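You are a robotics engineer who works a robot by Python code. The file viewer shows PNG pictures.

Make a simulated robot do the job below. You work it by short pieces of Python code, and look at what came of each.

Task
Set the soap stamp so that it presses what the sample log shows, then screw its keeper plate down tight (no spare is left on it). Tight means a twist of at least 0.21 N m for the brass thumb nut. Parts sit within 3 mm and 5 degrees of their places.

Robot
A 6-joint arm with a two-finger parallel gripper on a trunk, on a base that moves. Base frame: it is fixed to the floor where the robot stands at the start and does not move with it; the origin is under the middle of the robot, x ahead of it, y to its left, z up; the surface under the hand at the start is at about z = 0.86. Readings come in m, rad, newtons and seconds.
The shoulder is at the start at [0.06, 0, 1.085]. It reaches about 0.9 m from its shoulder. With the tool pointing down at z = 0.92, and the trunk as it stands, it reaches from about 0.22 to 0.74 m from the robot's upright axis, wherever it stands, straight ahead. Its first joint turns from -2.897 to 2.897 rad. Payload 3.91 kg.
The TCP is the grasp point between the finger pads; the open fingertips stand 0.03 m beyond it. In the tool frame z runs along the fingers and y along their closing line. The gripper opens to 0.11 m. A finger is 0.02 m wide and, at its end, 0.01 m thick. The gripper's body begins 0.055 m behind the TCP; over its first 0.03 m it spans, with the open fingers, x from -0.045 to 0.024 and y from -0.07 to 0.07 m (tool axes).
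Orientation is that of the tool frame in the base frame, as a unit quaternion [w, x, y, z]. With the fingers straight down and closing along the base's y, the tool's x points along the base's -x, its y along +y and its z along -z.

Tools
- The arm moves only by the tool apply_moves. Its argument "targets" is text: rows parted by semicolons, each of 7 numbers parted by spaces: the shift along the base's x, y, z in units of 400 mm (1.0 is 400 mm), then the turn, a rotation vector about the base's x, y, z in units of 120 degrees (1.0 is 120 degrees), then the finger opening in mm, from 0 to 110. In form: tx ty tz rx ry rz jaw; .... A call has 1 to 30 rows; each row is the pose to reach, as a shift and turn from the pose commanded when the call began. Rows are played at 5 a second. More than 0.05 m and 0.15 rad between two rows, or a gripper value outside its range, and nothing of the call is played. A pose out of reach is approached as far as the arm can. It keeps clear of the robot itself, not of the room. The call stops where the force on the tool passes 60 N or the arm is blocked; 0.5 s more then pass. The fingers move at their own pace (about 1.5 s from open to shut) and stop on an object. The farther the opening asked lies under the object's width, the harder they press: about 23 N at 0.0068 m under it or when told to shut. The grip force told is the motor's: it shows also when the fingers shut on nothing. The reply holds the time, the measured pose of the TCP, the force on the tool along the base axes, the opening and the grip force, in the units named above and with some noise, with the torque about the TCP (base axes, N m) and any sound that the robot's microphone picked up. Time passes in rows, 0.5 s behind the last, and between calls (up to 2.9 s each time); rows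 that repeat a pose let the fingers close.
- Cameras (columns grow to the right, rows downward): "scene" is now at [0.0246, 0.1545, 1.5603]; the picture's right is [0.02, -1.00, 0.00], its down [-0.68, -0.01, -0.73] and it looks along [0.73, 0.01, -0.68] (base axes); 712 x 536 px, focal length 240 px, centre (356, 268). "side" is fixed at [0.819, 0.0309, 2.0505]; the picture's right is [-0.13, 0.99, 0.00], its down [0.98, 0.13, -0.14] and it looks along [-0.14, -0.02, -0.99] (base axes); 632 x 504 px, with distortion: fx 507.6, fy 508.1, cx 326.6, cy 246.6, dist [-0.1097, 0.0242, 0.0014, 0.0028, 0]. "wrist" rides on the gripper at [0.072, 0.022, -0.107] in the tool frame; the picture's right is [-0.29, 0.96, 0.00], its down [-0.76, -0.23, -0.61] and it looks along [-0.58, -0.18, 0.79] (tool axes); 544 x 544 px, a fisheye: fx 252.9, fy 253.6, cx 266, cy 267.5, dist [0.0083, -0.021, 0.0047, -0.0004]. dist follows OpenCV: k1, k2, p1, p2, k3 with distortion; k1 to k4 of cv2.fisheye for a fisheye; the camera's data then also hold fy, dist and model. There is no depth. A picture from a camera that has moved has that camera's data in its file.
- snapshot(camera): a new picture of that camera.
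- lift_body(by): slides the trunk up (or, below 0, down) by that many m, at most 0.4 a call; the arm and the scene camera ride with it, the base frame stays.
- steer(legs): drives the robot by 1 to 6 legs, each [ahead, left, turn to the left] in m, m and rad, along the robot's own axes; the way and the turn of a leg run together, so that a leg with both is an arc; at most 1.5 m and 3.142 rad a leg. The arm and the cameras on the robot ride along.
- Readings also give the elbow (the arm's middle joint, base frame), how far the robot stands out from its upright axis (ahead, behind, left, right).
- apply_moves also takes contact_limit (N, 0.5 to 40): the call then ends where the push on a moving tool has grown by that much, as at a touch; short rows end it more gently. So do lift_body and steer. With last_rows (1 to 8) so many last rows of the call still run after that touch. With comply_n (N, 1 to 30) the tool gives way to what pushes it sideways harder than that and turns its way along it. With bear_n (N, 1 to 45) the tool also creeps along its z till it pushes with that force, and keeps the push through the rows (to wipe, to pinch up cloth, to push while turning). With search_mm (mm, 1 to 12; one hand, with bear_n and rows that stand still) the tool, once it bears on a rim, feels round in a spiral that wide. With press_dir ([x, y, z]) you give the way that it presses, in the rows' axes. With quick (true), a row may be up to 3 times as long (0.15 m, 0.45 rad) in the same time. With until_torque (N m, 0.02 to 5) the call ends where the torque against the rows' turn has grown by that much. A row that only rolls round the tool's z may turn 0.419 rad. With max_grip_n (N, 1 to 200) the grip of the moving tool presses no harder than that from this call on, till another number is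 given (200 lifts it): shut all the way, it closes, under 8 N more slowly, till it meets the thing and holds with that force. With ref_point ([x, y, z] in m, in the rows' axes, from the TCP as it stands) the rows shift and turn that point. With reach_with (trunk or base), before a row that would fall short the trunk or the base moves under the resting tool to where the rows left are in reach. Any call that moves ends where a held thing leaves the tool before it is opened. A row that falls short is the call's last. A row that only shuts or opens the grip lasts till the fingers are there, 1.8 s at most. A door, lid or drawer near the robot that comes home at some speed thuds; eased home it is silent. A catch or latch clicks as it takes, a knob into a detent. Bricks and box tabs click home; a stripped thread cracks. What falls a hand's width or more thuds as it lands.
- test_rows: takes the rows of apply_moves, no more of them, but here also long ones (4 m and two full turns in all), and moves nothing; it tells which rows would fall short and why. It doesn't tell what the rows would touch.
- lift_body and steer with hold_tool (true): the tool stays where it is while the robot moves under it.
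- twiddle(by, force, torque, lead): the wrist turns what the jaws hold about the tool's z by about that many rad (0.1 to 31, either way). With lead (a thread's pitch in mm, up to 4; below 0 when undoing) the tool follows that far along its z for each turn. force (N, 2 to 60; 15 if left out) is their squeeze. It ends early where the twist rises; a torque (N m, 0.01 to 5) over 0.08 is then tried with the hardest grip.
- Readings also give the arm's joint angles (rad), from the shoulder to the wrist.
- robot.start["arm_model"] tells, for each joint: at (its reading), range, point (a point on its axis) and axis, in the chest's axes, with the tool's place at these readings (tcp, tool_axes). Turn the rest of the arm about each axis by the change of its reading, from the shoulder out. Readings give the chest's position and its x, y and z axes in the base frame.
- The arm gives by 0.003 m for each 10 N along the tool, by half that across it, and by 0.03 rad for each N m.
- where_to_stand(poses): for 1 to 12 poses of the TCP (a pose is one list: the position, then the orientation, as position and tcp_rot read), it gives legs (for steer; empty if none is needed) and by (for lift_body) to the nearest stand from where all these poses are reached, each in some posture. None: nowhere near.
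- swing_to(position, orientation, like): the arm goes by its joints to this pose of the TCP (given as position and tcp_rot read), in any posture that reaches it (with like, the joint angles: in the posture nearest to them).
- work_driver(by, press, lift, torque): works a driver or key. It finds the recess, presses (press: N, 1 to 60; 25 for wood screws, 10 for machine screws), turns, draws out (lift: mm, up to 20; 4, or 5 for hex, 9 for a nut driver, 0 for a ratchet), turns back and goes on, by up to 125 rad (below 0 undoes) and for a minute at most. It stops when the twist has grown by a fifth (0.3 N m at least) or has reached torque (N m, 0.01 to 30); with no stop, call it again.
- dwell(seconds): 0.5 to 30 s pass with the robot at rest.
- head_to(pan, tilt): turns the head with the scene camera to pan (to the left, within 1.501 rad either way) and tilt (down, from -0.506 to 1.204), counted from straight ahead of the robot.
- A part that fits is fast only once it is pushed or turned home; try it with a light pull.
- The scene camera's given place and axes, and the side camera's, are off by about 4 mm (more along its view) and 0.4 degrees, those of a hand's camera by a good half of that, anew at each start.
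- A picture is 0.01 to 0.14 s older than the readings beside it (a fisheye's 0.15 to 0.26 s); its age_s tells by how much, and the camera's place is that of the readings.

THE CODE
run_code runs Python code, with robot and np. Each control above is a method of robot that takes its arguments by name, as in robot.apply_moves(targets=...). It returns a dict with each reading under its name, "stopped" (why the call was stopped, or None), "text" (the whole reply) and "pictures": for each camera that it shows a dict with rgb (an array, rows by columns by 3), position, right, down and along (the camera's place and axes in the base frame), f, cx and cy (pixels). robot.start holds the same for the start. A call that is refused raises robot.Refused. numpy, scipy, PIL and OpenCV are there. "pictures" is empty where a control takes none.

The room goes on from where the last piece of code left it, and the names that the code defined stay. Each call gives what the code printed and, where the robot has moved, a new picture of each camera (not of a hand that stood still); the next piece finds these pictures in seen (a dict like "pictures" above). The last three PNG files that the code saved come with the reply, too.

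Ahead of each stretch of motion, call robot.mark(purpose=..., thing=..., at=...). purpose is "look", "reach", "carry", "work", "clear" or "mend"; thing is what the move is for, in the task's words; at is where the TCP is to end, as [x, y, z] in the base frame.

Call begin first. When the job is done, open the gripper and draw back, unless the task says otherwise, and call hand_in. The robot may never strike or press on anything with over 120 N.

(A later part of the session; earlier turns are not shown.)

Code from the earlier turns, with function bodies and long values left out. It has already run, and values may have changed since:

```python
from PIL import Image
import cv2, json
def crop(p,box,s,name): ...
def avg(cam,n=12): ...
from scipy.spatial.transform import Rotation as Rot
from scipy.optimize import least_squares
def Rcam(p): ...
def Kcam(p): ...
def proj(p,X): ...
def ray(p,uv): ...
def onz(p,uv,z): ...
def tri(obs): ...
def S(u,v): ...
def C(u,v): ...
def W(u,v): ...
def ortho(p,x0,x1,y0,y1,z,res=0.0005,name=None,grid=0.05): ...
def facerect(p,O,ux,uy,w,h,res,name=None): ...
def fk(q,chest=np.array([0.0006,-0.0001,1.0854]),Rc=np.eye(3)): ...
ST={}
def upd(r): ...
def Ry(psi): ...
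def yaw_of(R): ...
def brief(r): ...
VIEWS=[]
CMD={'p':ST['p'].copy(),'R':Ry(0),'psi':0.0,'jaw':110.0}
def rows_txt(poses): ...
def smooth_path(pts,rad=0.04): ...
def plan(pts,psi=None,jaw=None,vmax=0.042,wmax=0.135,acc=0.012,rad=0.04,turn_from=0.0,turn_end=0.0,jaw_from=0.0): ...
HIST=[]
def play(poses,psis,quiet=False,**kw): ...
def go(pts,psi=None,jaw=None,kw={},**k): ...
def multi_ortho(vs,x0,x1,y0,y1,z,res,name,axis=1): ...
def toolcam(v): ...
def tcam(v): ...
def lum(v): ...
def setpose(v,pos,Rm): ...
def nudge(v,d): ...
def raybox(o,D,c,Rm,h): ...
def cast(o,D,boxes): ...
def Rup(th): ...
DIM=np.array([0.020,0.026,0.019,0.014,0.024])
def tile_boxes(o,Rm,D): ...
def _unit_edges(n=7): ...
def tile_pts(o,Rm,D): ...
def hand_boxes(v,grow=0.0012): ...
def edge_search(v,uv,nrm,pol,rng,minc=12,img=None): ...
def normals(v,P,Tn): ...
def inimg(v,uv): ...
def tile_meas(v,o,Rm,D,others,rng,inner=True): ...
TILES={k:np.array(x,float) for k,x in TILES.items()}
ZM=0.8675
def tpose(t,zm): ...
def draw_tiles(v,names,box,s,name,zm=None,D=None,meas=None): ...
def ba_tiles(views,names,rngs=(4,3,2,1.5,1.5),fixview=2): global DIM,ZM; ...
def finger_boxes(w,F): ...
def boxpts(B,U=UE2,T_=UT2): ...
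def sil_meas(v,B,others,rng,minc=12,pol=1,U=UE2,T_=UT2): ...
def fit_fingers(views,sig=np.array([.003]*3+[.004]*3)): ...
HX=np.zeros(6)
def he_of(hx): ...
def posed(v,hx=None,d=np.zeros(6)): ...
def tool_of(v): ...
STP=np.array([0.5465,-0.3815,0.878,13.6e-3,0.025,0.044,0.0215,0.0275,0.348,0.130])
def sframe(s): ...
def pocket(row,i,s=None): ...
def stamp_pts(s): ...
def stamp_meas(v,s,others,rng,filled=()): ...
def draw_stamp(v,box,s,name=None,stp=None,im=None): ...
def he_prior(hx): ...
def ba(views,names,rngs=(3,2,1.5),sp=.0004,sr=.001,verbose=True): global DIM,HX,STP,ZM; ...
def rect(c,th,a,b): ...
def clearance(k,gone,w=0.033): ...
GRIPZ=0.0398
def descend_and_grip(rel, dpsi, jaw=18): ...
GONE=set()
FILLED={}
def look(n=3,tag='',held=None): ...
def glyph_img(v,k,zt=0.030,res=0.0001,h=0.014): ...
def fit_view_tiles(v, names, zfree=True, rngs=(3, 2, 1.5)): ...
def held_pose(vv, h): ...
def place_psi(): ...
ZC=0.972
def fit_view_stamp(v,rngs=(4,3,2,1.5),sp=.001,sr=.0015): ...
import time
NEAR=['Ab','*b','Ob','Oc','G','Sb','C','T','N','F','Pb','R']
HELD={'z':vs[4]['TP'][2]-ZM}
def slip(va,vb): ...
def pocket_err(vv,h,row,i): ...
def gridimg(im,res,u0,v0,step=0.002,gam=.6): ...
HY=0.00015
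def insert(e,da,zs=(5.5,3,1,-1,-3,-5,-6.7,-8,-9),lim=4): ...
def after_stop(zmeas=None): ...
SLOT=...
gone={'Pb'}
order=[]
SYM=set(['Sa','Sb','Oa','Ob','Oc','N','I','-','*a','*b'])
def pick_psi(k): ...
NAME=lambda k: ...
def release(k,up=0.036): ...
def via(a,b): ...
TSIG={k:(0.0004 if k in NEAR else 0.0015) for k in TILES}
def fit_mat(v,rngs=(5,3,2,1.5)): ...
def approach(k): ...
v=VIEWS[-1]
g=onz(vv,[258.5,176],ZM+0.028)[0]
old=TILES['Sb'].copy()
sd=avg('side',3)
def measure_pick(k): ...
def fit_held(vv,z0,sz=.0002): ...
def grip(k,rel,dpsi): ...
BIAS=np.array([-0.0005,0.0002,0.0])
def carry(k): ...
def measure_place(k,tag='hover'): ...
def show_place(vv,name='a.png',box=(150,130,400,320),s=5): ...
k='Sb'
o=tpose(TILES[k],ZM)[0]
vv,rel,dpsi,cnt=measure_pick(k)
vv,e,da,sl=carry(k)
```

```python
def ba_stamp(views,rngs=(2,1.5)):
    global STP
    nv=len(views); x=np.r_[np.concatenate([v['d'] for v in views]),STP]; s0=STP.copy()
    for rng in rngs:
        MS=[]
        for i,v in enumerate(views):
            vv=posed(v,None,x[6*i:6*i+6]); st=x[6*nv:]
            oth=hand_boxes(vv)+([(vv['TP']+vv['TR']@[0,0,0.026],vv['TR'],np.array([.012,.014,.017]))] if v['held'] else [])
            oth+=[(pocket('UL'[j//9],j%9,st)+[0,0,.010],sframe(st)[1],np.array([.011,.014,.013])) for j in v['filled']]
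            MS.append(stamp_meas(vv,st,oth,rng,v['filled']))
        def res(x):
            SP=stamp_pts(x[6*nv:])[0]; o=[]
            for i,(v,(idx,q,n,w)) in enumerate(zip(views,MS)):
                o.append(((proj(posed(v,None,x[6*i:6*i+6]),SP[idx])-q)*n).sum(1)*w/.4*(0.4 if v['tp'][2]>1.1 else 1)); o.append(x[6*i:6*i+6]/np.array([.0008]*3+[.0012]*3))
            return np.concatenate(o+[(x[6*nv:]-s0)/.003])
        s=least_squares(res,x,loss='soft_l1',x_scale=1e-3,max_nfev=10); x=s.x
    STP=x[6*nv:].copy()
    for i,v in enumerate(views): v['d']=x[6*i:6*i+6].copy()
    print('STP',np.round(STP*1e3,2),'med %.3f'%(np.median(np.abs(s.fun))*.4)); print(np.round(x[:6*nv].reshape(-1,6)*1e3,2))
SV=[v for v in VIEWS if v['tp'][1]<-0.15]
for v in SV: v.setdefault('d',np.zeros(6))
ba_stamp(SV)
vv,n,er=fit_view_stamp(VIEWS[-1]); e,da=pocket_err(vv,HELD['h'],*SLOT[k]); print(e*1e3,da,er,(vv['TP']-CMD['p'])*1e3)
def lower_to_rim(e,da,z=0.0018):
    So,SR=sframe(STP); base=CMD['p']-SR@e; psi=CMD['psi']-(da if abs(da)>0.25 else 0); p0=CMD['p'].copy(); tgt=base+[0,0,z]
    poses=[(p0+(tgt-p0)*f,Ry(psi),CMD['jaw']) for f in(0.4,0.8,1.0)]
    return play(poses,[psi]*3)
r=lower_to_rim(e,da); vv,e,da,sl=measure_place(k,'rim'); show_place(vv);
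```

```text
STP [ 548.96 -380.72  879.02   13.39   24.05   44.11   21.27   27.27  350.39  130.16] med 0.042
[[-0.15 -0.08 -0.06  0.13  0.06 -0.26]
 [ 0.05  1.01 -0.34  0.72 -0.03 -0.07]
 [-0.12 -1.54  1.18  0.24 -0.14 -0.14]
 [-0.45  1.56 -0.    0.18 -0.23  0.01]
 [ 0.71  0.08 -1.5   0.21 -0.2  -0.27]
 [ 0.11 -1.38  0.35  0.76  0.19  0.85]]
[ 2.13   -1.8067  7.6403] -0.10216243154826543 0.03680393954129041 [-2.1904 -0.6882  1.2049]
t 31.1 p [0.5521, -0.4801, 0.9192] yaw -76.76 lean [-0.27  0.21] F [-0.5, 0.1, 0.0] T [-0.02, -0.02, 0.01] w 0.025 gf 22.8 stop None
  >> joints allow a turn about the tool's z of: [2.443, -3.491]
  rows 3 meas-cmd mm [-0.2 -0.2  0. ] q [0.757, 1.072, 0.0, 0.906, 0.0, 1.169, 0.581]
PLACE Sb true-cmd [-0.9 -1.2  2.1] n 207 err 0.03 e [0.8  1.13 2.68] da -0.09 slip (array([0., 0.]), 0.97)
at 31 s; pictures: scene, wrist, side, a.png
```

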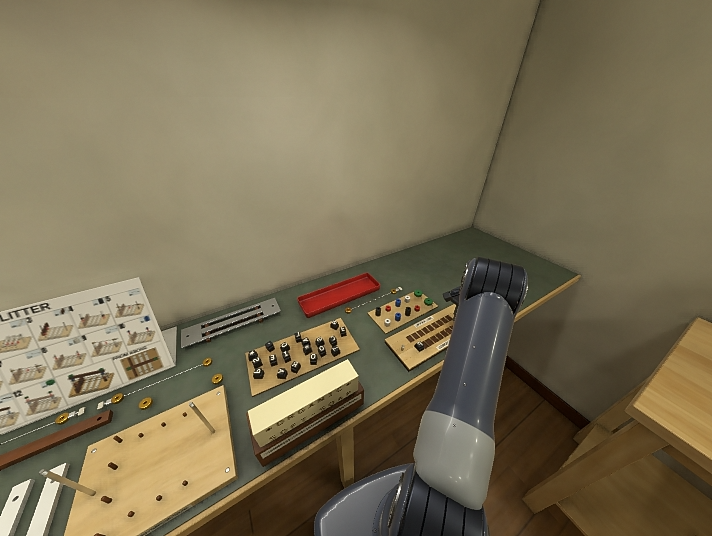

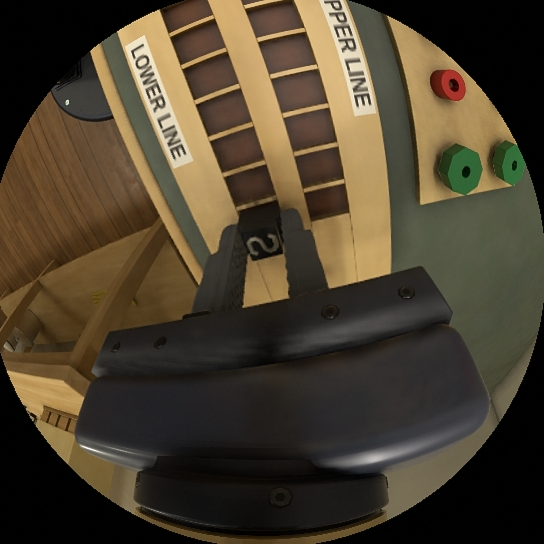

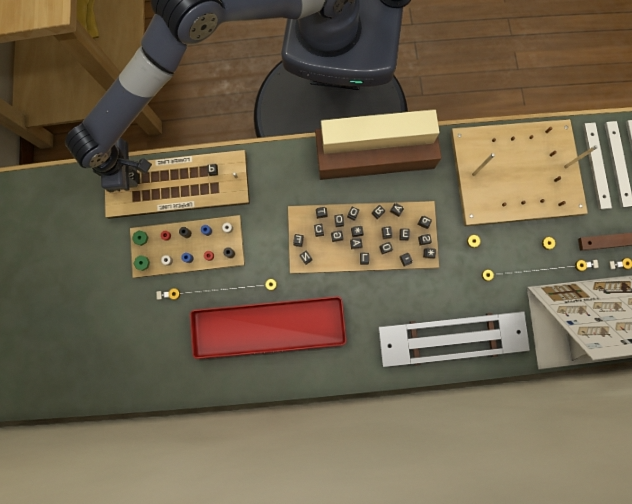

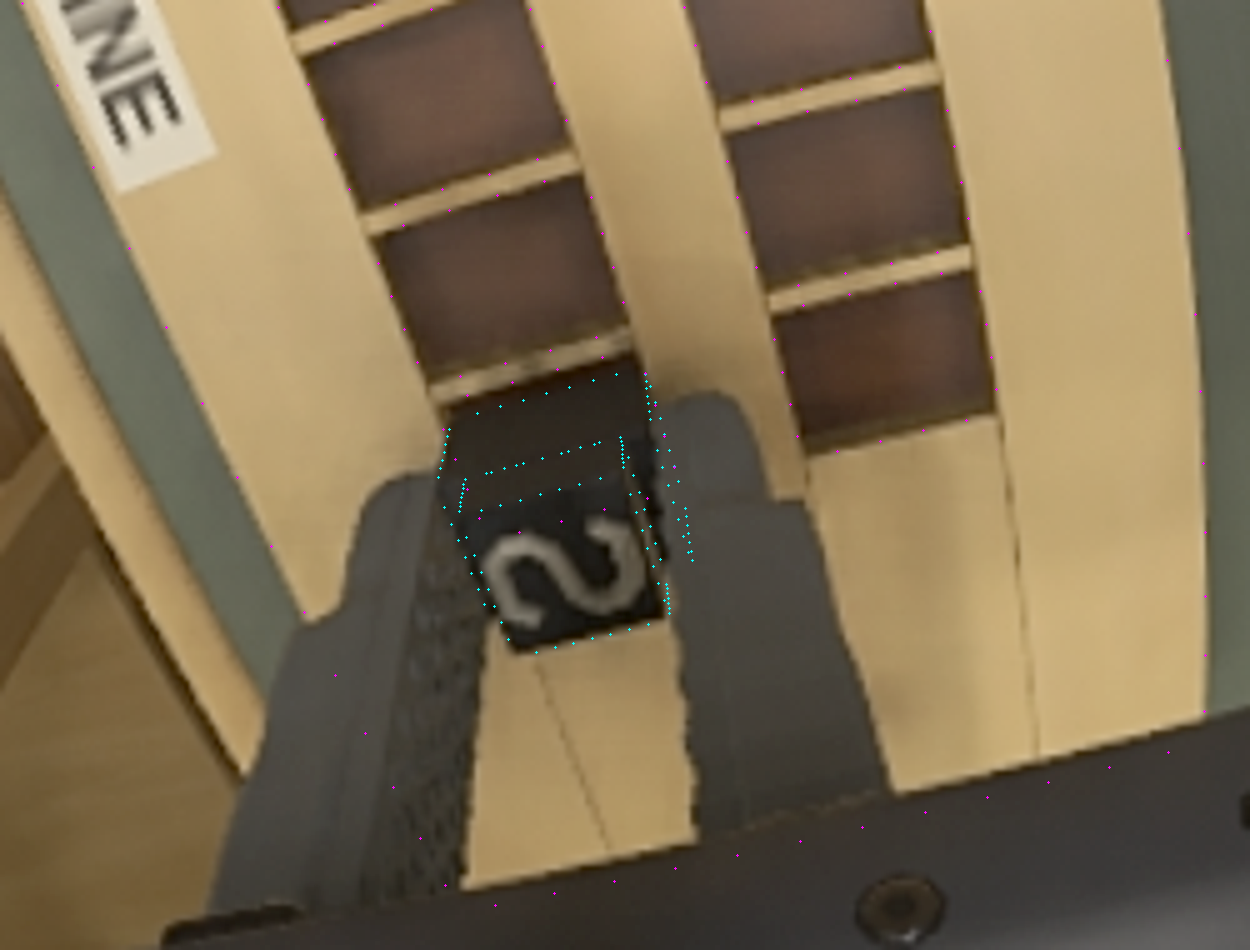

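```python
def insert(e,da,zs=(5.5,3.2,1.2,-0.6,-2.6,-4.6,-6.4,-8,-9),lim=3.5):
    So,SR=sframe(STP); base=CMD['p']-SR@e; psi=CMD['psi']-(da if abs(da)>0.25 else 0)
    poses=[(base+[0,0,z*1e-3],Ry(psi),CMD['jaw']) for z in zs if z*1e-3<e[2]-0.0005]
    r=play(poses,[psi]*len(poses),contact_limit=lim)
    if r['stopped']: CMD['p'][2]=ST['p'][2]
    return r
e2=e.copy(); e2[0]=0.0006
r=insert(e2,da); vv,e,da,sl=measure_place(k,'seated'); show_place(vv);
```

```text
t 32.9 p [0.5501, -0.4792, 0.9115] yaw -76.60 lean [-0.34  0.12] F [0.1, -2.3, 0.0] T [-0.09, 0.0, 0.06] w 0.025 gf 22.3 stop stopped in row 6: the force on the tool changed by as much as was asked; the commanded pose now lies on the row's line, as far along as the tool got
  >> joints allow a turn about the tool's z of: [2.443, -3.491]
  >> stopped in row 6: the force on the tool changed by as much as was asked; the commanded pose now lies on the row's line, as far along as the tool got
  rows 7 meas-cmd mm [-0.9  0.4  4. ] q [0.757, 1.077, 0.0, 0.92, -0.002, 1.148, 0.581]
PLACE Sb true-cmd [-0.8 -0.3  1. ] n 200 err 0.03 e [-0.55  0.28 -6.08] da -0.03 slip (array([0.2, 0. ]), 0.97)
at 33 s; pictures: scene, wrist, side, a.png
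```

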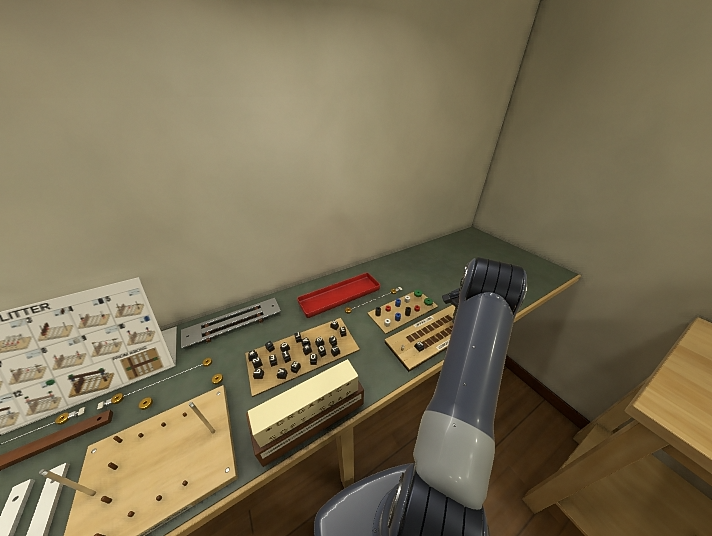

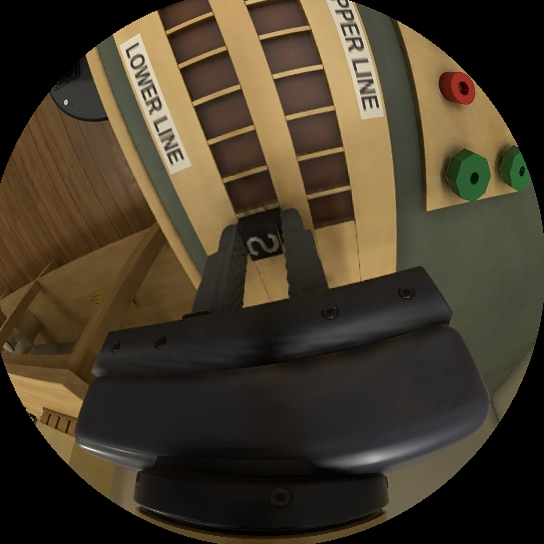

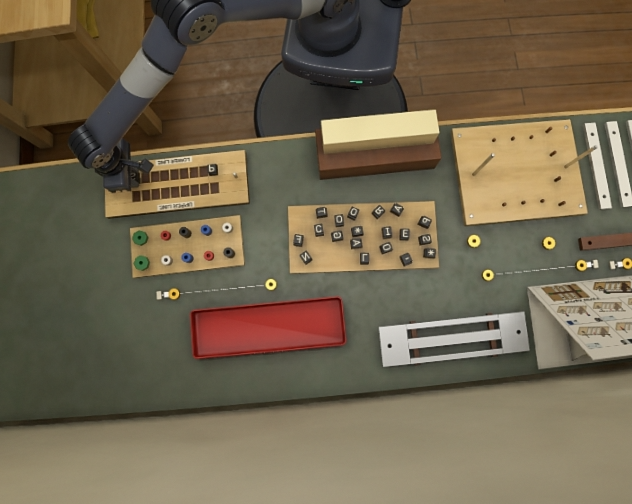

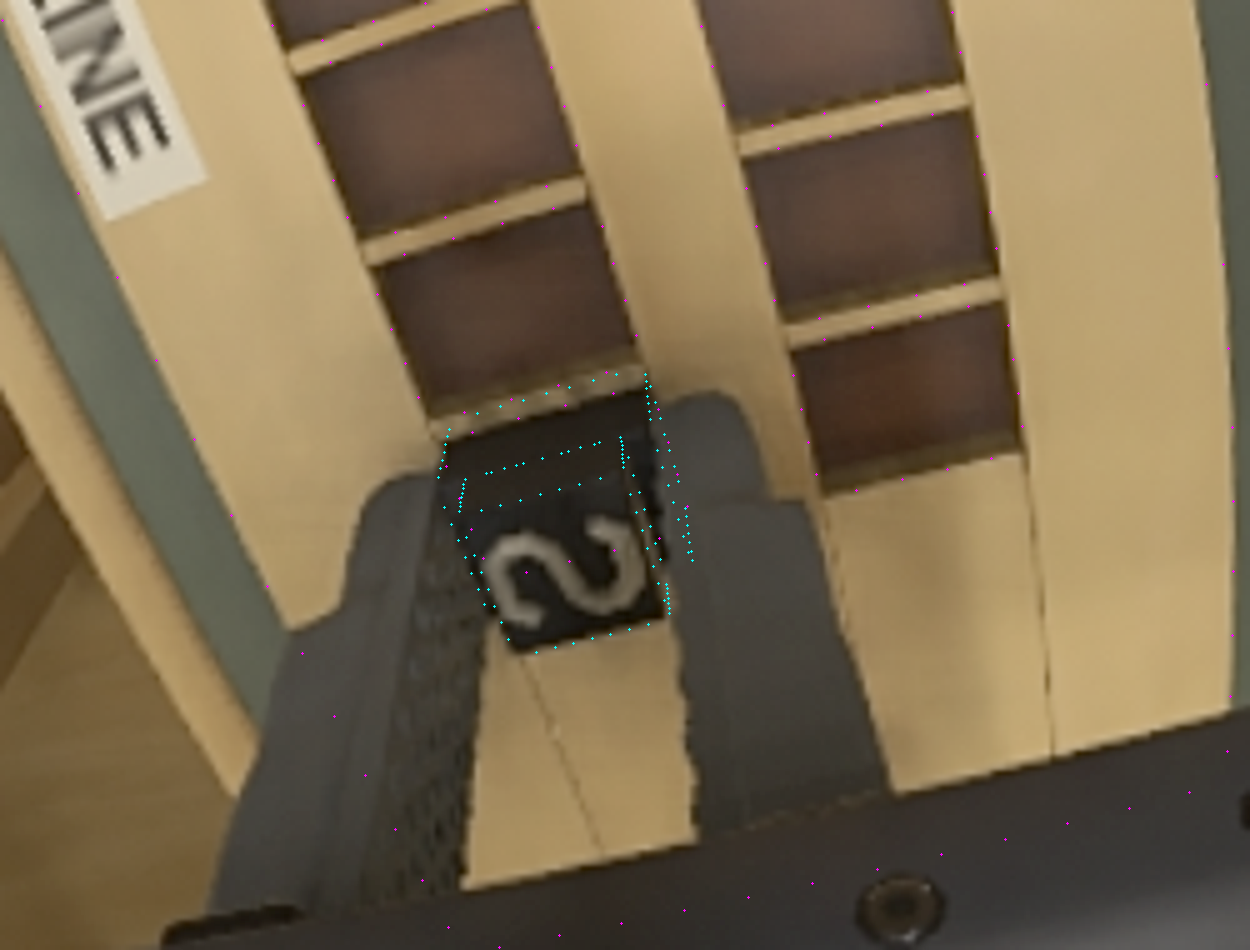

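```python
CMD['p'][2]=vv['TP'][2]
SLOT.update({'Oa':('L',7),'Oc':('U',7),'Ob':('L',2)})
for row in 'UL': print(row,''.join(k[0] for i in range(8,-1,-1) for k in SLOT if SLOT[k]==(row,i)))
BIAS=np.array([-0.0008,-0.0002,0.0]); TCS=[]
def brief(r):
    R=ST['R']; tz=R.as_matrix()[:,2]
    print('t',r['time_s'],'p',r['position'],'yaw %.1f'%yaw_of(R),'lean',np.round(np.degrees(tz[:2]),2),'F',r['wrist_force'],'T',r['ft_torque'],'w',r['gripper_width'],'gf',r['finger_force'],'stop',(r['stopped'] or '')[:70])
    known=('time_s','position','tcp_rot','wrist_force','ft_torque','gripper_width','finger_force','joint angles','elbow','trunk travel','robot x','stands out','chest','head pan','joints allow','stopped in row','mean force')
    for l in r['text'].split('\n'):
        if not l.startswith(known): print('  >>',l)
def play(poses,psis,quiet=False,**kw):
    i=0
    while i<len(poses):
        k=min(30,len(poses)-i)
        while abs(psis[i+k-1]-CMD['psi'])>175: k-=1
        r=upd(robot.apply_moves(targets=rows_txt(poses[i:i+k]),**kw)); i+=k
        CMD.update(p=np.array(poses[i-1][0]),R=poses[i-1][1],psi=psis[i-1],jaw=poses[i-1][2])
        if r['stopped']: break
    HIST.append((CMD['p'].copy(),CMD['psi'],ST['p'].copy(),ST['R'],r))
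    if not quiet: brief(r)
    return r
def approach(k):
    o=tpose(TILES[k],ZM)[0]; robot.mark(purpose="reach",thing=NAME(k),at=(o+[0,0,GRIPZ]).tolist())
    p0=CMD['p']; hv=np.array([o[0],o[1],0.942]) 
    r=go([[p0[0],p0[1],ZC]]+via(p0,hv)+[[hv[0],hv[1],ZC],hv],psi=pick_psi(k),jaw=31,rad=0.03,turn_end=0.012,acc=0.008)
    assert not r['stopped']
    vv,rel,dpsi,cnt=measure_pick(k); tc=vv['TP']-CMD['p']; rel[:2]+=0.4*(tc[:2]-[-0.0003,0])
    return vv,rel,dpsi,cnt
def carry(k,hz=0.0045):
    row,i=SLOT[k]; h=HELD['h']; Rt=Ry(place_psi()); pk=pocket(row,i); hov=pk+[0,0,hz]-Rt.apply(h[:3])-BIAS
    robot.mark(purpose="carry",thing=NAME(k),at=(hov-[0,0,hz+0.006]).tolist())
    p0=CMD['p'].copy(); zc=ZC+0.004
    r=go([[p0[0],p0[1],zc]]+[[a,b,zc] for a,b,c in via(p0,hov)]+[[hov[0],hov[1],zc],hov],psi=place_psi(),rad=0.022,turn_from=0.04,turn_end=0.04,acc=0.006)
    assert not r['stopped'] and r['gripper_width']>0.024
    return measure_place(k)
def seat(k,vv,e,da,alpha=0.4):
    So,SR=sframe(STP); tc=vv['TP']-CMD['p']; e2=e.copy(); e2[:2]-=alpha*(SR.T@(tc-BIAS))[:2]
    r=insert(e2,da); vv,e,da,sl=measure_place(k,'seated'); TCS.append((k,tc,vv['TP']-CMD['p'],e.copy()))
    if r['stopped']: CMD['p'][2]=vv['TP'][2]
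    return vv,e,da,sl
def cycle(prev,k):
    global vv,e,da,sl,rel,dpsi
    if prev: release(prev)
    vv,rel,dpsi,cnt=approach(k)
    g=np.concatenate([glyph_img(vv,k,0.028,0.00007)],1); Image.fromarray(g).save('c.png')
    if not(cnt>15 and np.linalg.norm(rel[:2])<0.004 and abs(dpsi)<4 and clearance(k,GONE,0.031)[0]>2.3):
        draw_tiles(vv,[k for k in TILES if k not in GONE],(110,30,430,290),4,'b.png'); print('CHECK PICK'); return False
    n=grip(k,rel,dpsi)
    im1=draw_tiles(HELD['vv'],[held_pose(HELD['vv'],HELD['h'])]+[k for k in TILES if k not in GONE],(190,150,340,290),4,None)
    vv,e,da,sl=carry(k); im2=show_place(vv,None,(190,150,340,290),4)
    ok=n>=8 and np.abs(sl[0]).max()<=0.6 and sl[1]>0.8 and np.abs(e[:2]).max()<0.0035 and 0.001<e[2]<0.009
    if ok: vv,e,da,sl=seat(k,vv,e,da); im2=show_place(vv,None,(190,150,340,290),4)
    else: print('CHECK PLACE')
    Image.fromarray(np.concatenate([cv2.resize(g,(560,560)),im1,im2],1)).resize((1408,448)).save('a.png'); import os; os.remove('c.png')
    good=ok and e[2]<-0.0048; print('SEATED' if good else 'NOT SEATED'); return good
cycle('Sb','*b')
```

```text
U *ORGANIC*
L SOFT-SOAP
t 34.6 p [0.5517, -0.4787, 0.9472] yaw -76.7 lean [-0.09  0.07] F [0.1, 0.9, -1.3] T [-0.01, -0.01, 0.01] w 0.0308 gf 0.0 stop 
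t 38.8 p [0.602, 0.0443, 0.9691] yaw -160.3 lean [-0.1   0.56] F [-0.4, -0.5, -0.2] T [-0.02, -0.02, 0.01] w 0.0308 gf 0.0 stop 
  >> out of reach, approached as far as the arm can: row 16 (row 16: joint 6 at its end (1 is at the shoulder); short by 0.02 m and 0.052 rad)
PICK *b true-cmd [ -3.5 -12.3  11.7] cnt {'Oa': 21, 'L': 7, '*b': 5, 'Ob': 11, 'C': 8, 'N': 12, 'F': 13} err 0.23 rel [  3.5  12.3 -45.2] dpsi -3.58 clear (np.float64(8.1), 'Ab')
CHECK PICK
at 39 s; pictures: scene, wrist, side, c.png, b.png
```

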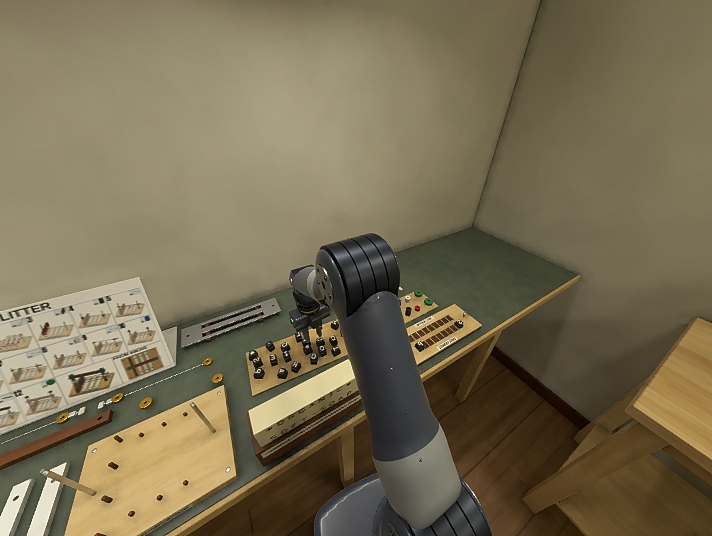

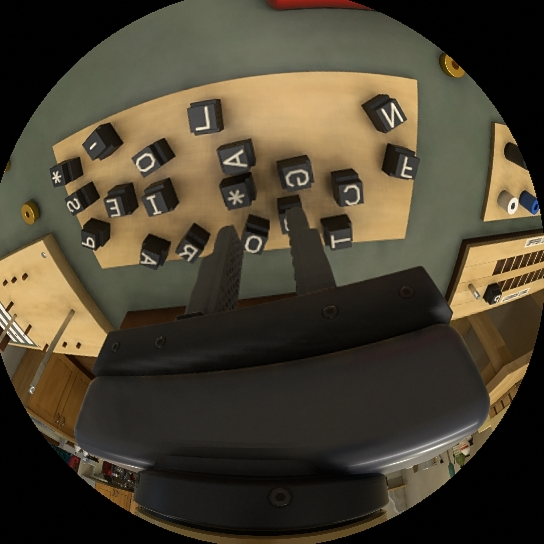

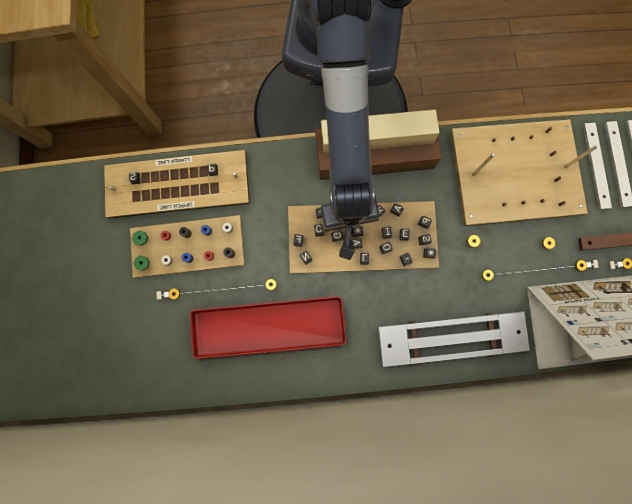

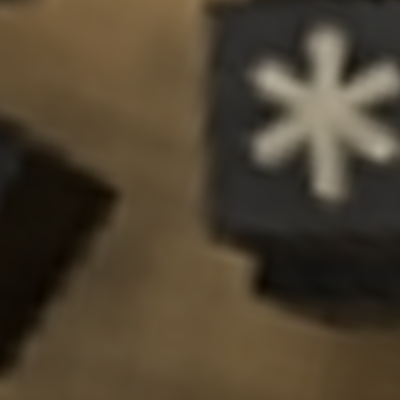

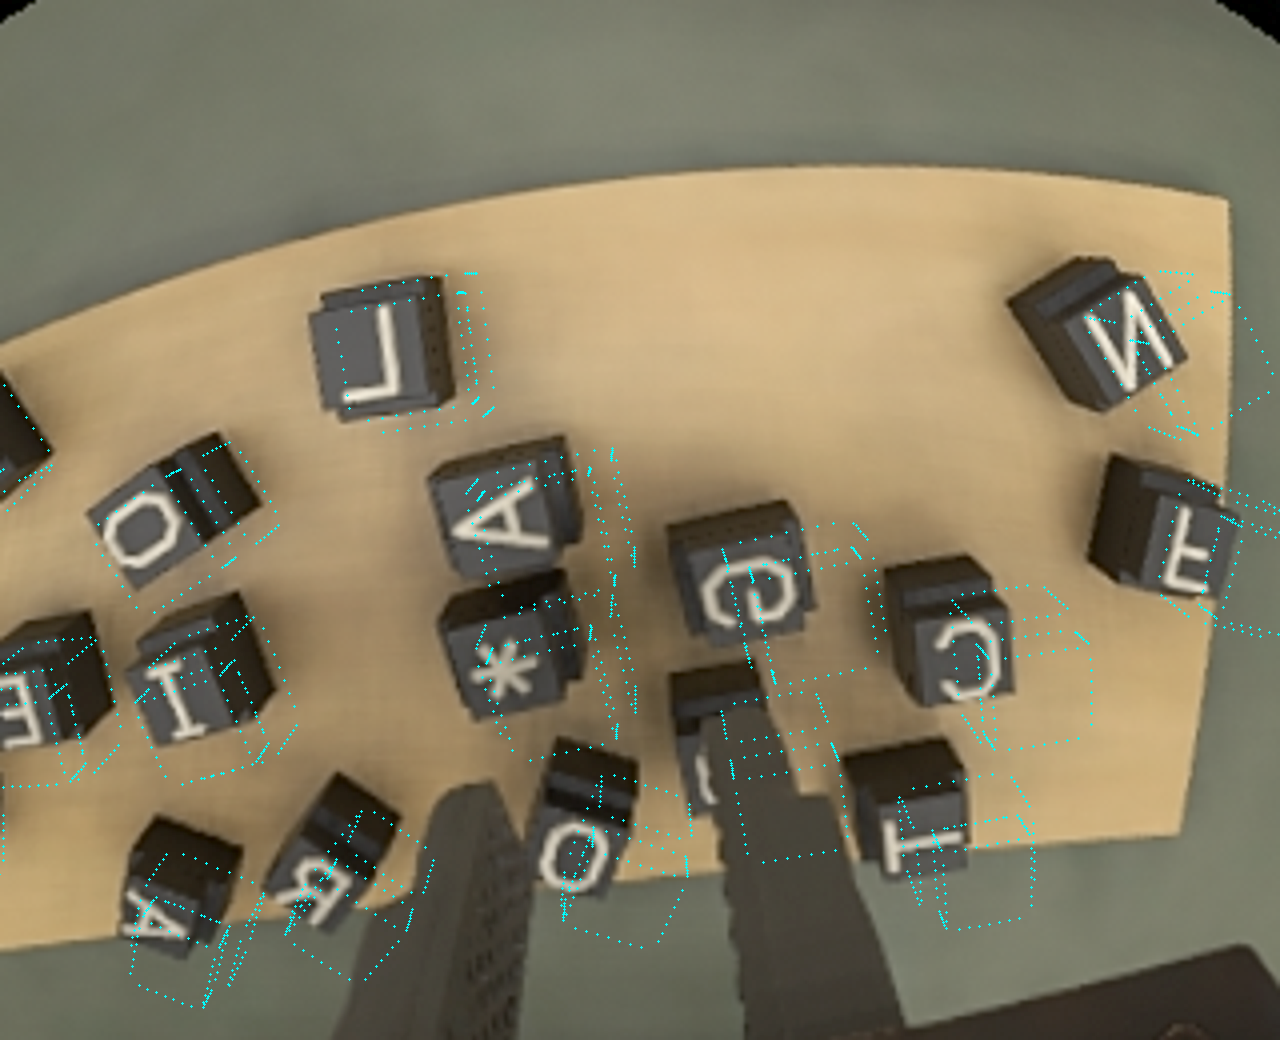

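```python
print(ST['r']['text'])
print(robot.test_rows(targets="0 0 0 0 0 0 31")['text'])
v=VIEWS[-1]; v['cmd']=(v['tp'].copy(),-160.3); v['d']=np.zeros(6)
vv,cnt,er=fit_mat(v); print(cnt,er,v['d']*1e3,vv['TP'])
hp,hR=he_of(HX); pc=hR.T@(np.array([0,HY,0.03])-hp)
MV=[u for u in VIEWS if u['tp'][1]>-0.15 or u['tp'][2]>1.1]+[u for u in VIEWS if u['tag'] in('hover L0','hover L8','rim L8')]
for u in MV: u.setdefault('d',np.zeros(6))
t0=time.time(); vs=ba(MV,[k for k in TILES],rngs=(1.5,1.5),sp=.0008); print(time.time()-t0)
hp,hR=he_of(HX); print('old grip centre now at',(hp+hR@pc)*1e3)
print({k:np.round(t,4).tolist() for k,t in TILES.items()})
```

```text
time_s: 38.8
position: [0.602, 0.0443, 0.9691]
tcp_rot: [-0.005, 0.985, 0.171, 0.0]
wrist_force: [-0.4, -0.5, -0.2]
ft_torque: [-0.02, -0.02, 0.01]
gripper_width: 0.0308
finger_force: 0.0
joint angles: [-0.22, 0.747, 0.0, 1.36, 0.012, 1.031, 3.011]
elbow: [0.3331, -0.0189, 1.3708]
out of reach, approached as far as the arm can: row 16 (row 16: joint 6 at its end (1 is at the shoulder); short by 0.02 m and 0.052 rad)
joints allow a turn about the tool's z of: [0.0, -5.934]
trunk travel left (down, up): [-0.525, 0.065]
robot x, y, heading: [0.0531, -0.0644, -0.0]
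stands out: [0.649, 0.296, 0.296, 0.296]
chest position: [0.0543, -0.0661, 1.0841]
chest axes: [[1.0, 0.0001, -0.0009], [-0.0001, 1.0, -0.0007], [0.0009, 0.0007, 1.0]]
head pan, tilt: [-0.3, 0.62]
every row is in reach
{'Oa': 69, 'L': 36, 'Ab': 44, '*b': 44, 'Ob': 54, 'Oc': 40, 'G': 49, 'C': 65, 'N': 64, 'F': 47} 0.07321206194398304 [ 0.8893  1.5562  1.414  -0.0908  0.3758  0.4464] [0.6029 0.0459 0.9705]
6196 med 0.08643158156821407
nudges [[-0.11  0.05 -0.6   0.24 -0.35 -1.12]
 [ 0.08  1.23 -1.48  0.03 -0.64 -0.58]
 [ 0.04 -0.13 -0.41  1.14 -0.92  0.02]
 [ 0.33 -0.   -0.07  0.27  0.21  0.54]
 [-0.74  0.31  0.46  0.28  0.27  0.5 ]
 [ 0.25  1.18  0.   -0.8   0.82  2.1 ]
 [-0.15 -1.4  -0.39  0.37 -0.61 -1.24]
 [-0.29 -0.19  0.22 -0.47  0.64 -6.83]
 [ 0.77  1.23  0.93 -0.56  2.03  0.54]
 [ 0.03 -0.97  0.5   0.2  -0.29 -0.27]
 [ 0.34 -0.61 -0.42  0.6   0.32  0.79]
 [-0.53 -0.23  1.29  0.55 -0.12  0.93]]
HX [-0.8123  1.1061  0.8915 -0.4218  1.7886 -1.3837]
ZM 0.8684710924261917 DIM [19.5273 25.3865 18.5813 17.8587 26.6361] 
STP [ 549.1169 -380.3561  877.6896   13.4134   24.0157   44.0182   21.2133   27.2255  350.11    130.0415]
33.06916522979736
old grip centre now at [-0.3862  0.0209 30.7785]
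{'*a': [0.6337, 0.2407, 89.3772], 'Sa': [0.6037, 0.2265, 107.9814], 'Pa': [0.5629, 0.222, -107.9628], '-': [0.6554, 0.1878, 30.938], 'E': [0.5978, 0.1777, 4.994], 'Oa': [0.6357, 0.1391, -62.598], 'I': [0.5992, 0.1365, 15.287], 'Aa': [0.5424, 0.1532, 66.7284], 'R': [0.5532, 0.1114, -38.2873], 'L': [0.6662, 0.0927, 7.6102], 'Ab': [0.6348, 0.0694, 104.5266], '*b': [0.606, 0.068, 106.3147], 'Ob': [0.5645, 0.0536, -16.9154], 'Oc': [0.5861, 0.0229, 15.2085], 'G': [0.6238, 0.0233, 107.7131], 'Sb': [0.6607, 0.0375, 33.2309], 'C': [0.6148, -0.0208, 16.88], 'T': [0.5733, -0.0204, 106.6163], 'N': [0.6826, -0.0413, 43.1289], 'F': [0.6451, -0.0638, 179.3823], 'Pb': [0.6024, -0.0748, -1.347]}
at 39 s; pictures: scene, wrist, side
```

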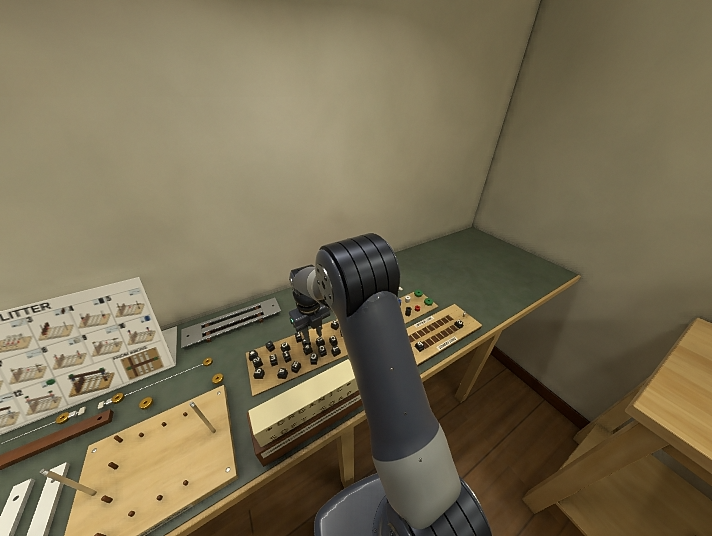

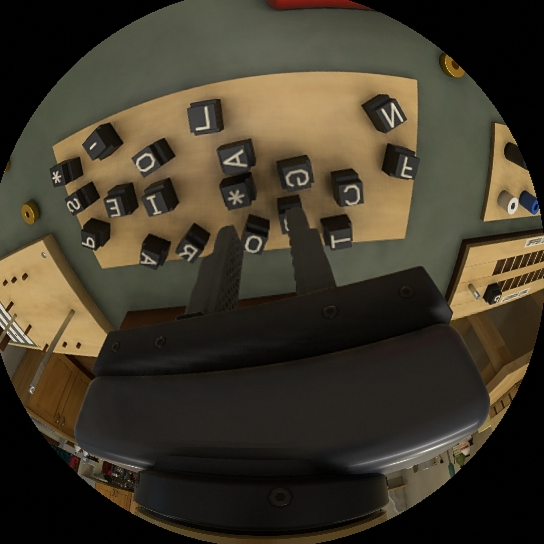

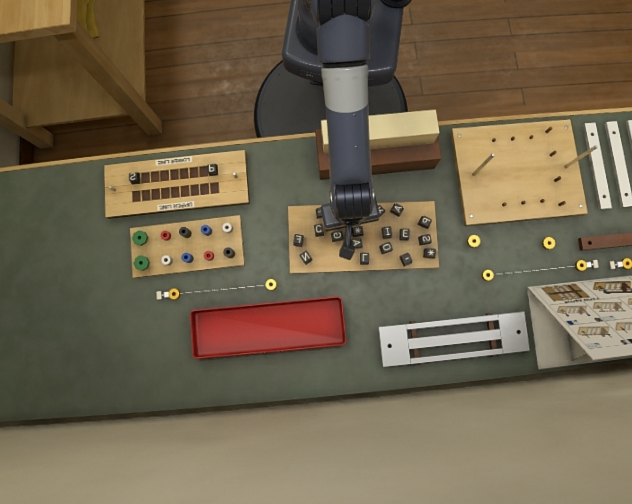

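```python
HY=0.00002; BIAS=np.array([-0.0006,0.0003,0.0])
q=posed(VIEWS[-1],None,VIEWS[-1]['d'])
CMD.update(p=(q['TP']+ST['p'])/2,R=ST['R'],psi=yaw_of(ST['R']))
SH=np.array([0.1149,-0.067])
def pick_psi(k):
    az=np.degrees(np.arctan2(*(TILES[k][:2]-SH)[::-1]))
    c=[TILES[k][2]-90+m*(180 if k in SYM else 360) for m in range(-3,4)]
    return min([a for a in c if abs(az-a)<163],key=lambda a:abs(a-place_psi()))
print({k:round(pick_psi(k)) for k in SLOT if k not in GONE})
def approach(k):
    o=tpose(TILES[k],ZM)[0]; robot.mark(purpose="reach",thing=NAME(k),at=(o+[0,0,GRIPZ]).tolist())
    p0=CMD['p']; hv=np.array([o[0],o[1],0.942]) 
    r=go([[p0[0],p0[1],ZC]]+via(p0,hv)+[[hv[0],hv[1],ZC],hv],psi=pick_psi(k),jaw=31,rad=0.03,turn_end=0.012,acc=0.008)
    assert not r['stopped'] and 'out of reach' not in r['text']
    vv,rel,dpsi,cnt=measure_pick(k); tc=vv['TP']-CMD['p']; rel[:2]+=0.3*(tc[:2]-[-0.0003,0])
    return vv,rel,dpsi,cnt
cycle(None,'R')
```

```text
{'*b': 16, 'Ob': -107, 'Oa': 27, 'N': -47, 'F': 89, 'R': -128, 'T': 17, 'G': 18, '-': -59, 'Aa': -23, 'Sa': 18, 'Oc': -75, 'I': -75, 'Ab': 15, 'C': -73, '*a': -1}
t 40.8 p [0.5541, 0.1094, 0.9426] yaw -128.2 lean [-0.1  -0.05] F [0.9, 0.1, -0.1] T [-0.01, 0.01, -0.01] w 0.0308 gf 0.0 stop 
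PICK R true-cmd [ 1.2 -2.2 -0.5] cnt {'*a': 43, 'Sa': 66, 'Pa': 67, '-': 43, 'E': 41, 'Oa': 21, 'I': 28, 'Aa': 57, 'R': 56, 'L': 69, 'Ab': 71, '*b': 59, 'Ob': 25} err 0.08 rel [ -1.2   2.2 -33.3] dpsi 0.03 clear (np.float64(5.0), 'Aa')
t 42.5 p [0.5545, 0.1112, 0.9075] yaw -128.3 lean [-0.1  -0.05] F [0.6, -0.1, -0.6] T [0.01, 0.01, 0.03] w 0.0308 gf 0.0 stop 
t 43.4 p [0.5527, 0.1118, 0.9083] yaw -128.3 lean [-0.1  -0.05] F [-0.6, 0.2, -0.6] T [0.01, 0.04, -0.02] w 0.0251 gf 16.5 stop 
HELD [ 0.75  0.02 39.89] 25 0.05 true-cmd [ 0.3 -2.1 -0.4] nb 12
t 48.7 p [0.583, -0.4244, 0.9221] yaw -76.6 lean [-0.39 -0.13] F [-0.2, 0.7, -0.3] T [0.01, 0.01, 0.02] w 0.0247 gf 23.0 stop 
PLACE R true-cmd [ 1.7 -1.2 -0.8] n 222 err 0.04 e [2.04 1.61 3.7 ] da -0.05 slip (array([-0.2, -0.2]), 0.87)
t 50.8 p [0.5818, -0.423, 0.9123] yaw -76.6 lean [-0.39 -0.13] F [0.6, 0.1, -0.5] T [0.03, 0.0, 0.03] w 0.0247 gf 22.3 stop stopped in row 8: the force on the tool changed by as much as was aske
PLACE R true-cmd [ 1.5 -0.5 -0.2] n 211 err 0.03 e [ 0.08  0.69 -5.45] da -0.05 slip (array([ 0. , -0.2]), 0.87)
SEATED
at 51 s; pictures: scene, wrist, side, a.png
```

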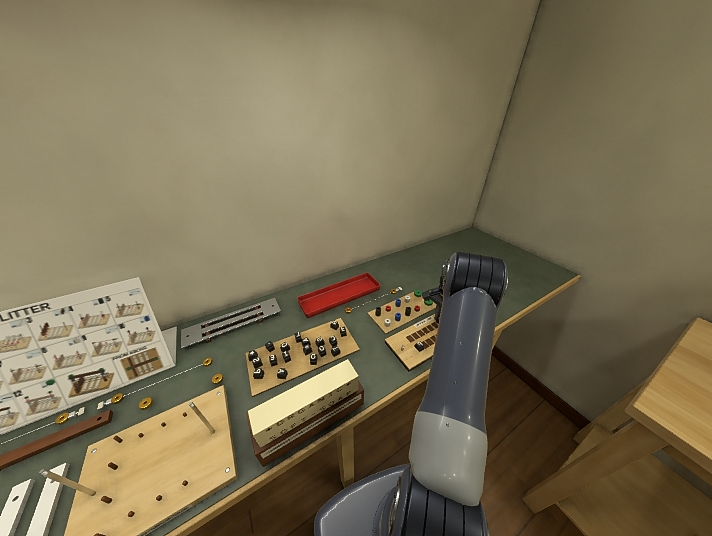

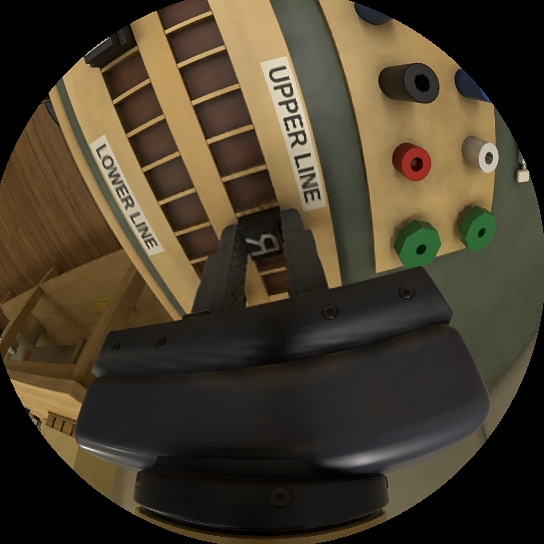

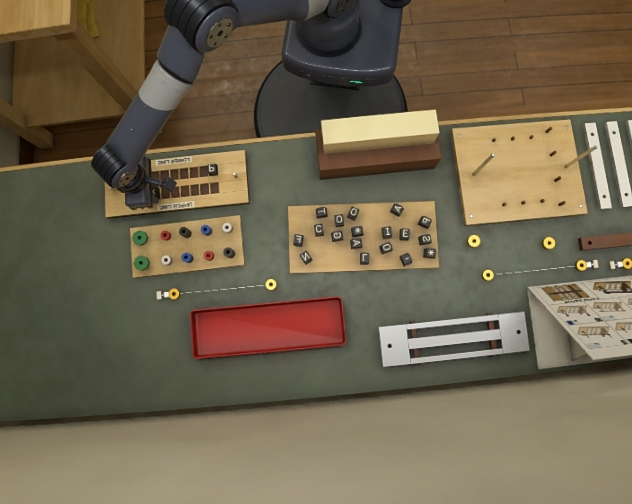

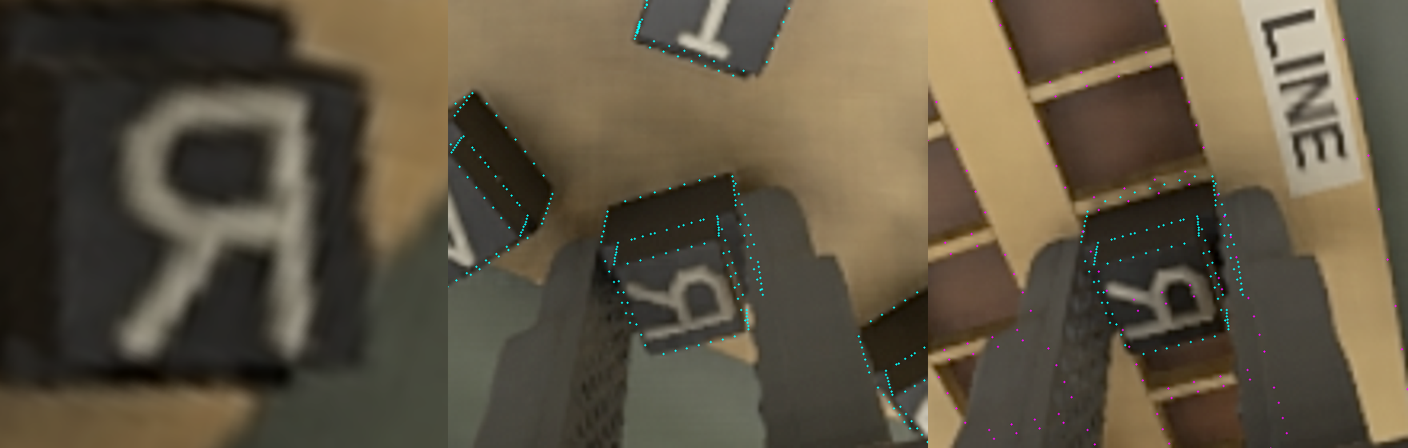

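```python
CMD['p'][:2]+=[0.0017,-0.0014]
cycle('R','*b')
```

```text
t 52.6 p [0.5833, -0.4239, 0.9491] yaw -76.6 lean [-0.48 -0.06] F [0.0, -0.2, 0.0] T [-0.01, 0.03, -0.03] w 0.0312 gf 0.0 stop 
t 57.3 p [0.606, 0.0676, 0.9422] yaw 16.2 lean [-0.21 -0.15] F [-0.3, -0.1, 0.0] T [-0.01, -0.01, 0.01] w 0.0312 gf 0.1 stop 
PICK *b true-cmd [-1.6  0.7  0.1] cnt {'I': 67, 'Aa': 65, 'Ab': 32, '*b': 23, 'Ob': 46, 'Oc': 68, 'G': 30, 'T': 45} err 0.08 rel [  1.6  -0.7 -33.8] dpsi -0.01 clear (np.float64(7.3), 'Ab')
t 59.0 p [0.6052, 0.0677, 0.9095] yaw 16.2 lean [-0.21 -0.15] F [0.1, -0.7, -0.2] T [0.03, -0.01, 0.0] w 0.0312 gf 0.0 stop 
t 59.8 p [0.6057, 0.0675, 0.9097] yaw 16.2 lean [-0.31 -0.28] F [0.9, -0.3, 1.9] T [-0.01, -0.05, -0.03] w 0.0251 gf 22.8 stop 
HELD [-1.39  0.01 41.06] 11 0.07 true-cmd [-1.9 -0.6  1.4] nb 6
t 64.9 p [0.5936, -0.4663, 0.923] yaw -76.4 lean [-0.43  0.19] F [-0.5, -0.2, 0.2] T [0.0, -0.01, -0.03] w 0.0251 gf 22.4 stop 
PLACE *b true-cmd [ 1.  -0.5  0.2] n 188 err 0.03 e [0.94 1.09 4.74] da 0.08 slip (array([0., 0.]), 0.94)
t 66.9 p [0.5918, -0.4678, 0.9138] yaw -76.4 lean [-0.43  0.19] F [0.2, -0.1, 0.4] T [-0.02, -0.01, 0.03] w 0.0251 gf 22.3 stop stopped in row 7: the force on the tool changed by as much as was aske
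PLACE *b true-cmd [ 0.5  0.6 -0.7] n 177 err 0.03 e [-0.71  0.28 -5.63] da 0.07 slip (array([0., 0.]), 0.94)
SEATED
at 67 s; pictures: scene, wrist, side, a.png
```

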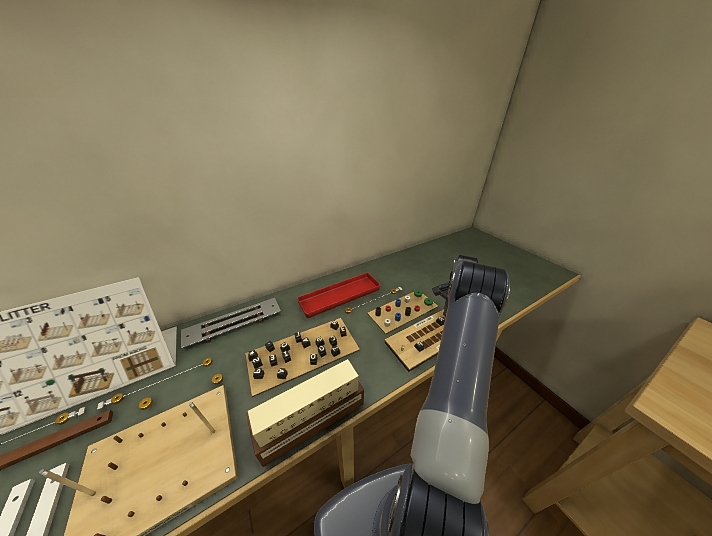

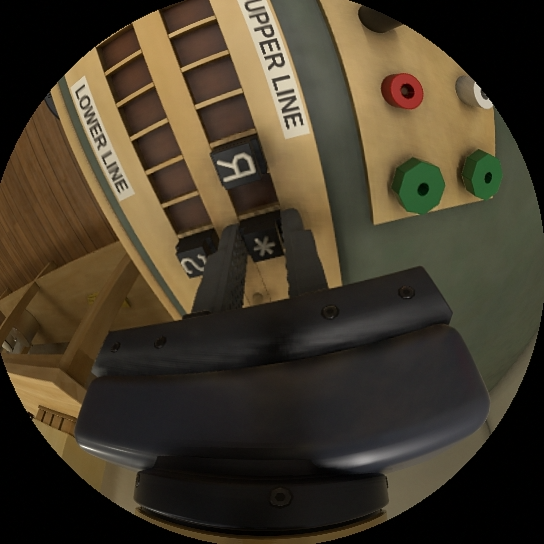

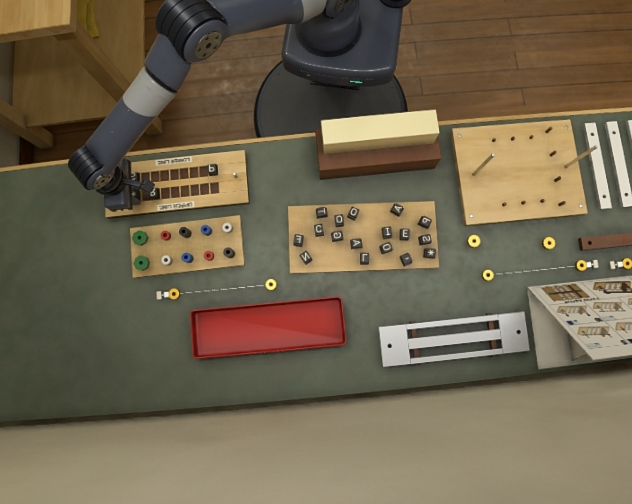

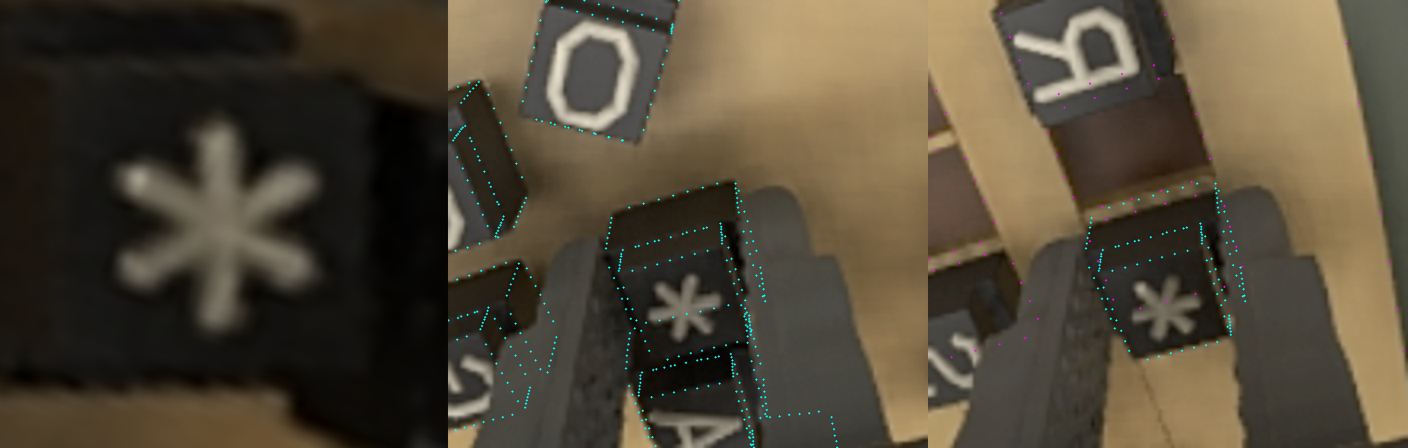

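```python
CMD['R']=Rot.from_euler('y',0.2,degrees=True)*CMD['R']; BIAS=np.array([0.0,0.0004,0.0])
cycle('*b','Oa')
```

```text
t 68.9 p [0.5917, -0.4665, 0.9481] yaw -76.5 lean [0.07 0.09] F [-1.0, -0.9, -0.6] T [0.0, 0.02, -0.02] w 0.0311 gf 0.1 stop 
t 74.0 p [0.6367, 0.1405, 0.942] yaw 27.5 lean [-0.11 -0.03] F [0.4, -0.4, 0.1] T [0.0, 0.02, 0.0] w 0.0311 gf 0.1 stop 
PICK Oa true-cmd [0.2 0.6 1.2] cnt {'Sa': 49, 'Pa': 69, '-': 36, 'E': 65, 'Oa': 45, 'I': 39, 'Aa': 39, 'L': 47, 'Ab': 59, 'Ob': 57, 'Oc': 49} err 0.08 rel [ -0.2  -0.7 -34.9] dpsi 0.04 clear (np.float64(8.7), 'I')
t 75.9 p [0.6373, 0.1387, 0.9071] yaw 27.5 lean [-0.11 -0.03] F [-0.2, 0.0, 0.0] T [-0.01, 0.03, -0.02] w 0.0311 gf 0.0 stop 
t 76.8 p [0.6376, 0.139, 0.9071] yaw 28.0 lean [-0.33 -0.08] F [0.2, 0.3, -0.1] T [0.02, 0.02, 0.0] w 0.0249 gf 22.5 stop 
HELD [-0.09  0.01 40.15] 11 0.03 true-cmd [ 0.5 -0.2  1.6] nb 10
t 82.5 p [0.5459, -0.4575, 0.9215] yaw -76.2 lean [-0.18  0.14] F [0.0, 1.1, -0.9] T [-0.01, 0.03, 0.02] w 0.0249 gf 22.3 stop 
PLACE Oa true-cmd [ 1.4 -0.7 -1.1] n 182 err 0.04 e [1.24 0.99 3.41] da 0.35 slip (array([0.2, 0. ]), 0.94)
t 83.9 p [0.5428, -0.4569, 0.9176] yaw -76.6 lean [-0.25  0.05] F [1.4, 0.5, 0.0] T [0.01, -0.03, 0.01] w 0.0249 gf 23.1 stop stopped in row 4: the force on the tool changed by as much as was aske
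PLACE Oa true-cmd [ 0.6 -0.4  0.4] n 177 err 0.04 e [ 0.07 -0.33  0.17] da -0.15 slip (array([0.2, 0. ]), 0.94)
NOT SEATED
at 84 s; pictures: scene, wrist, side, a.png
```

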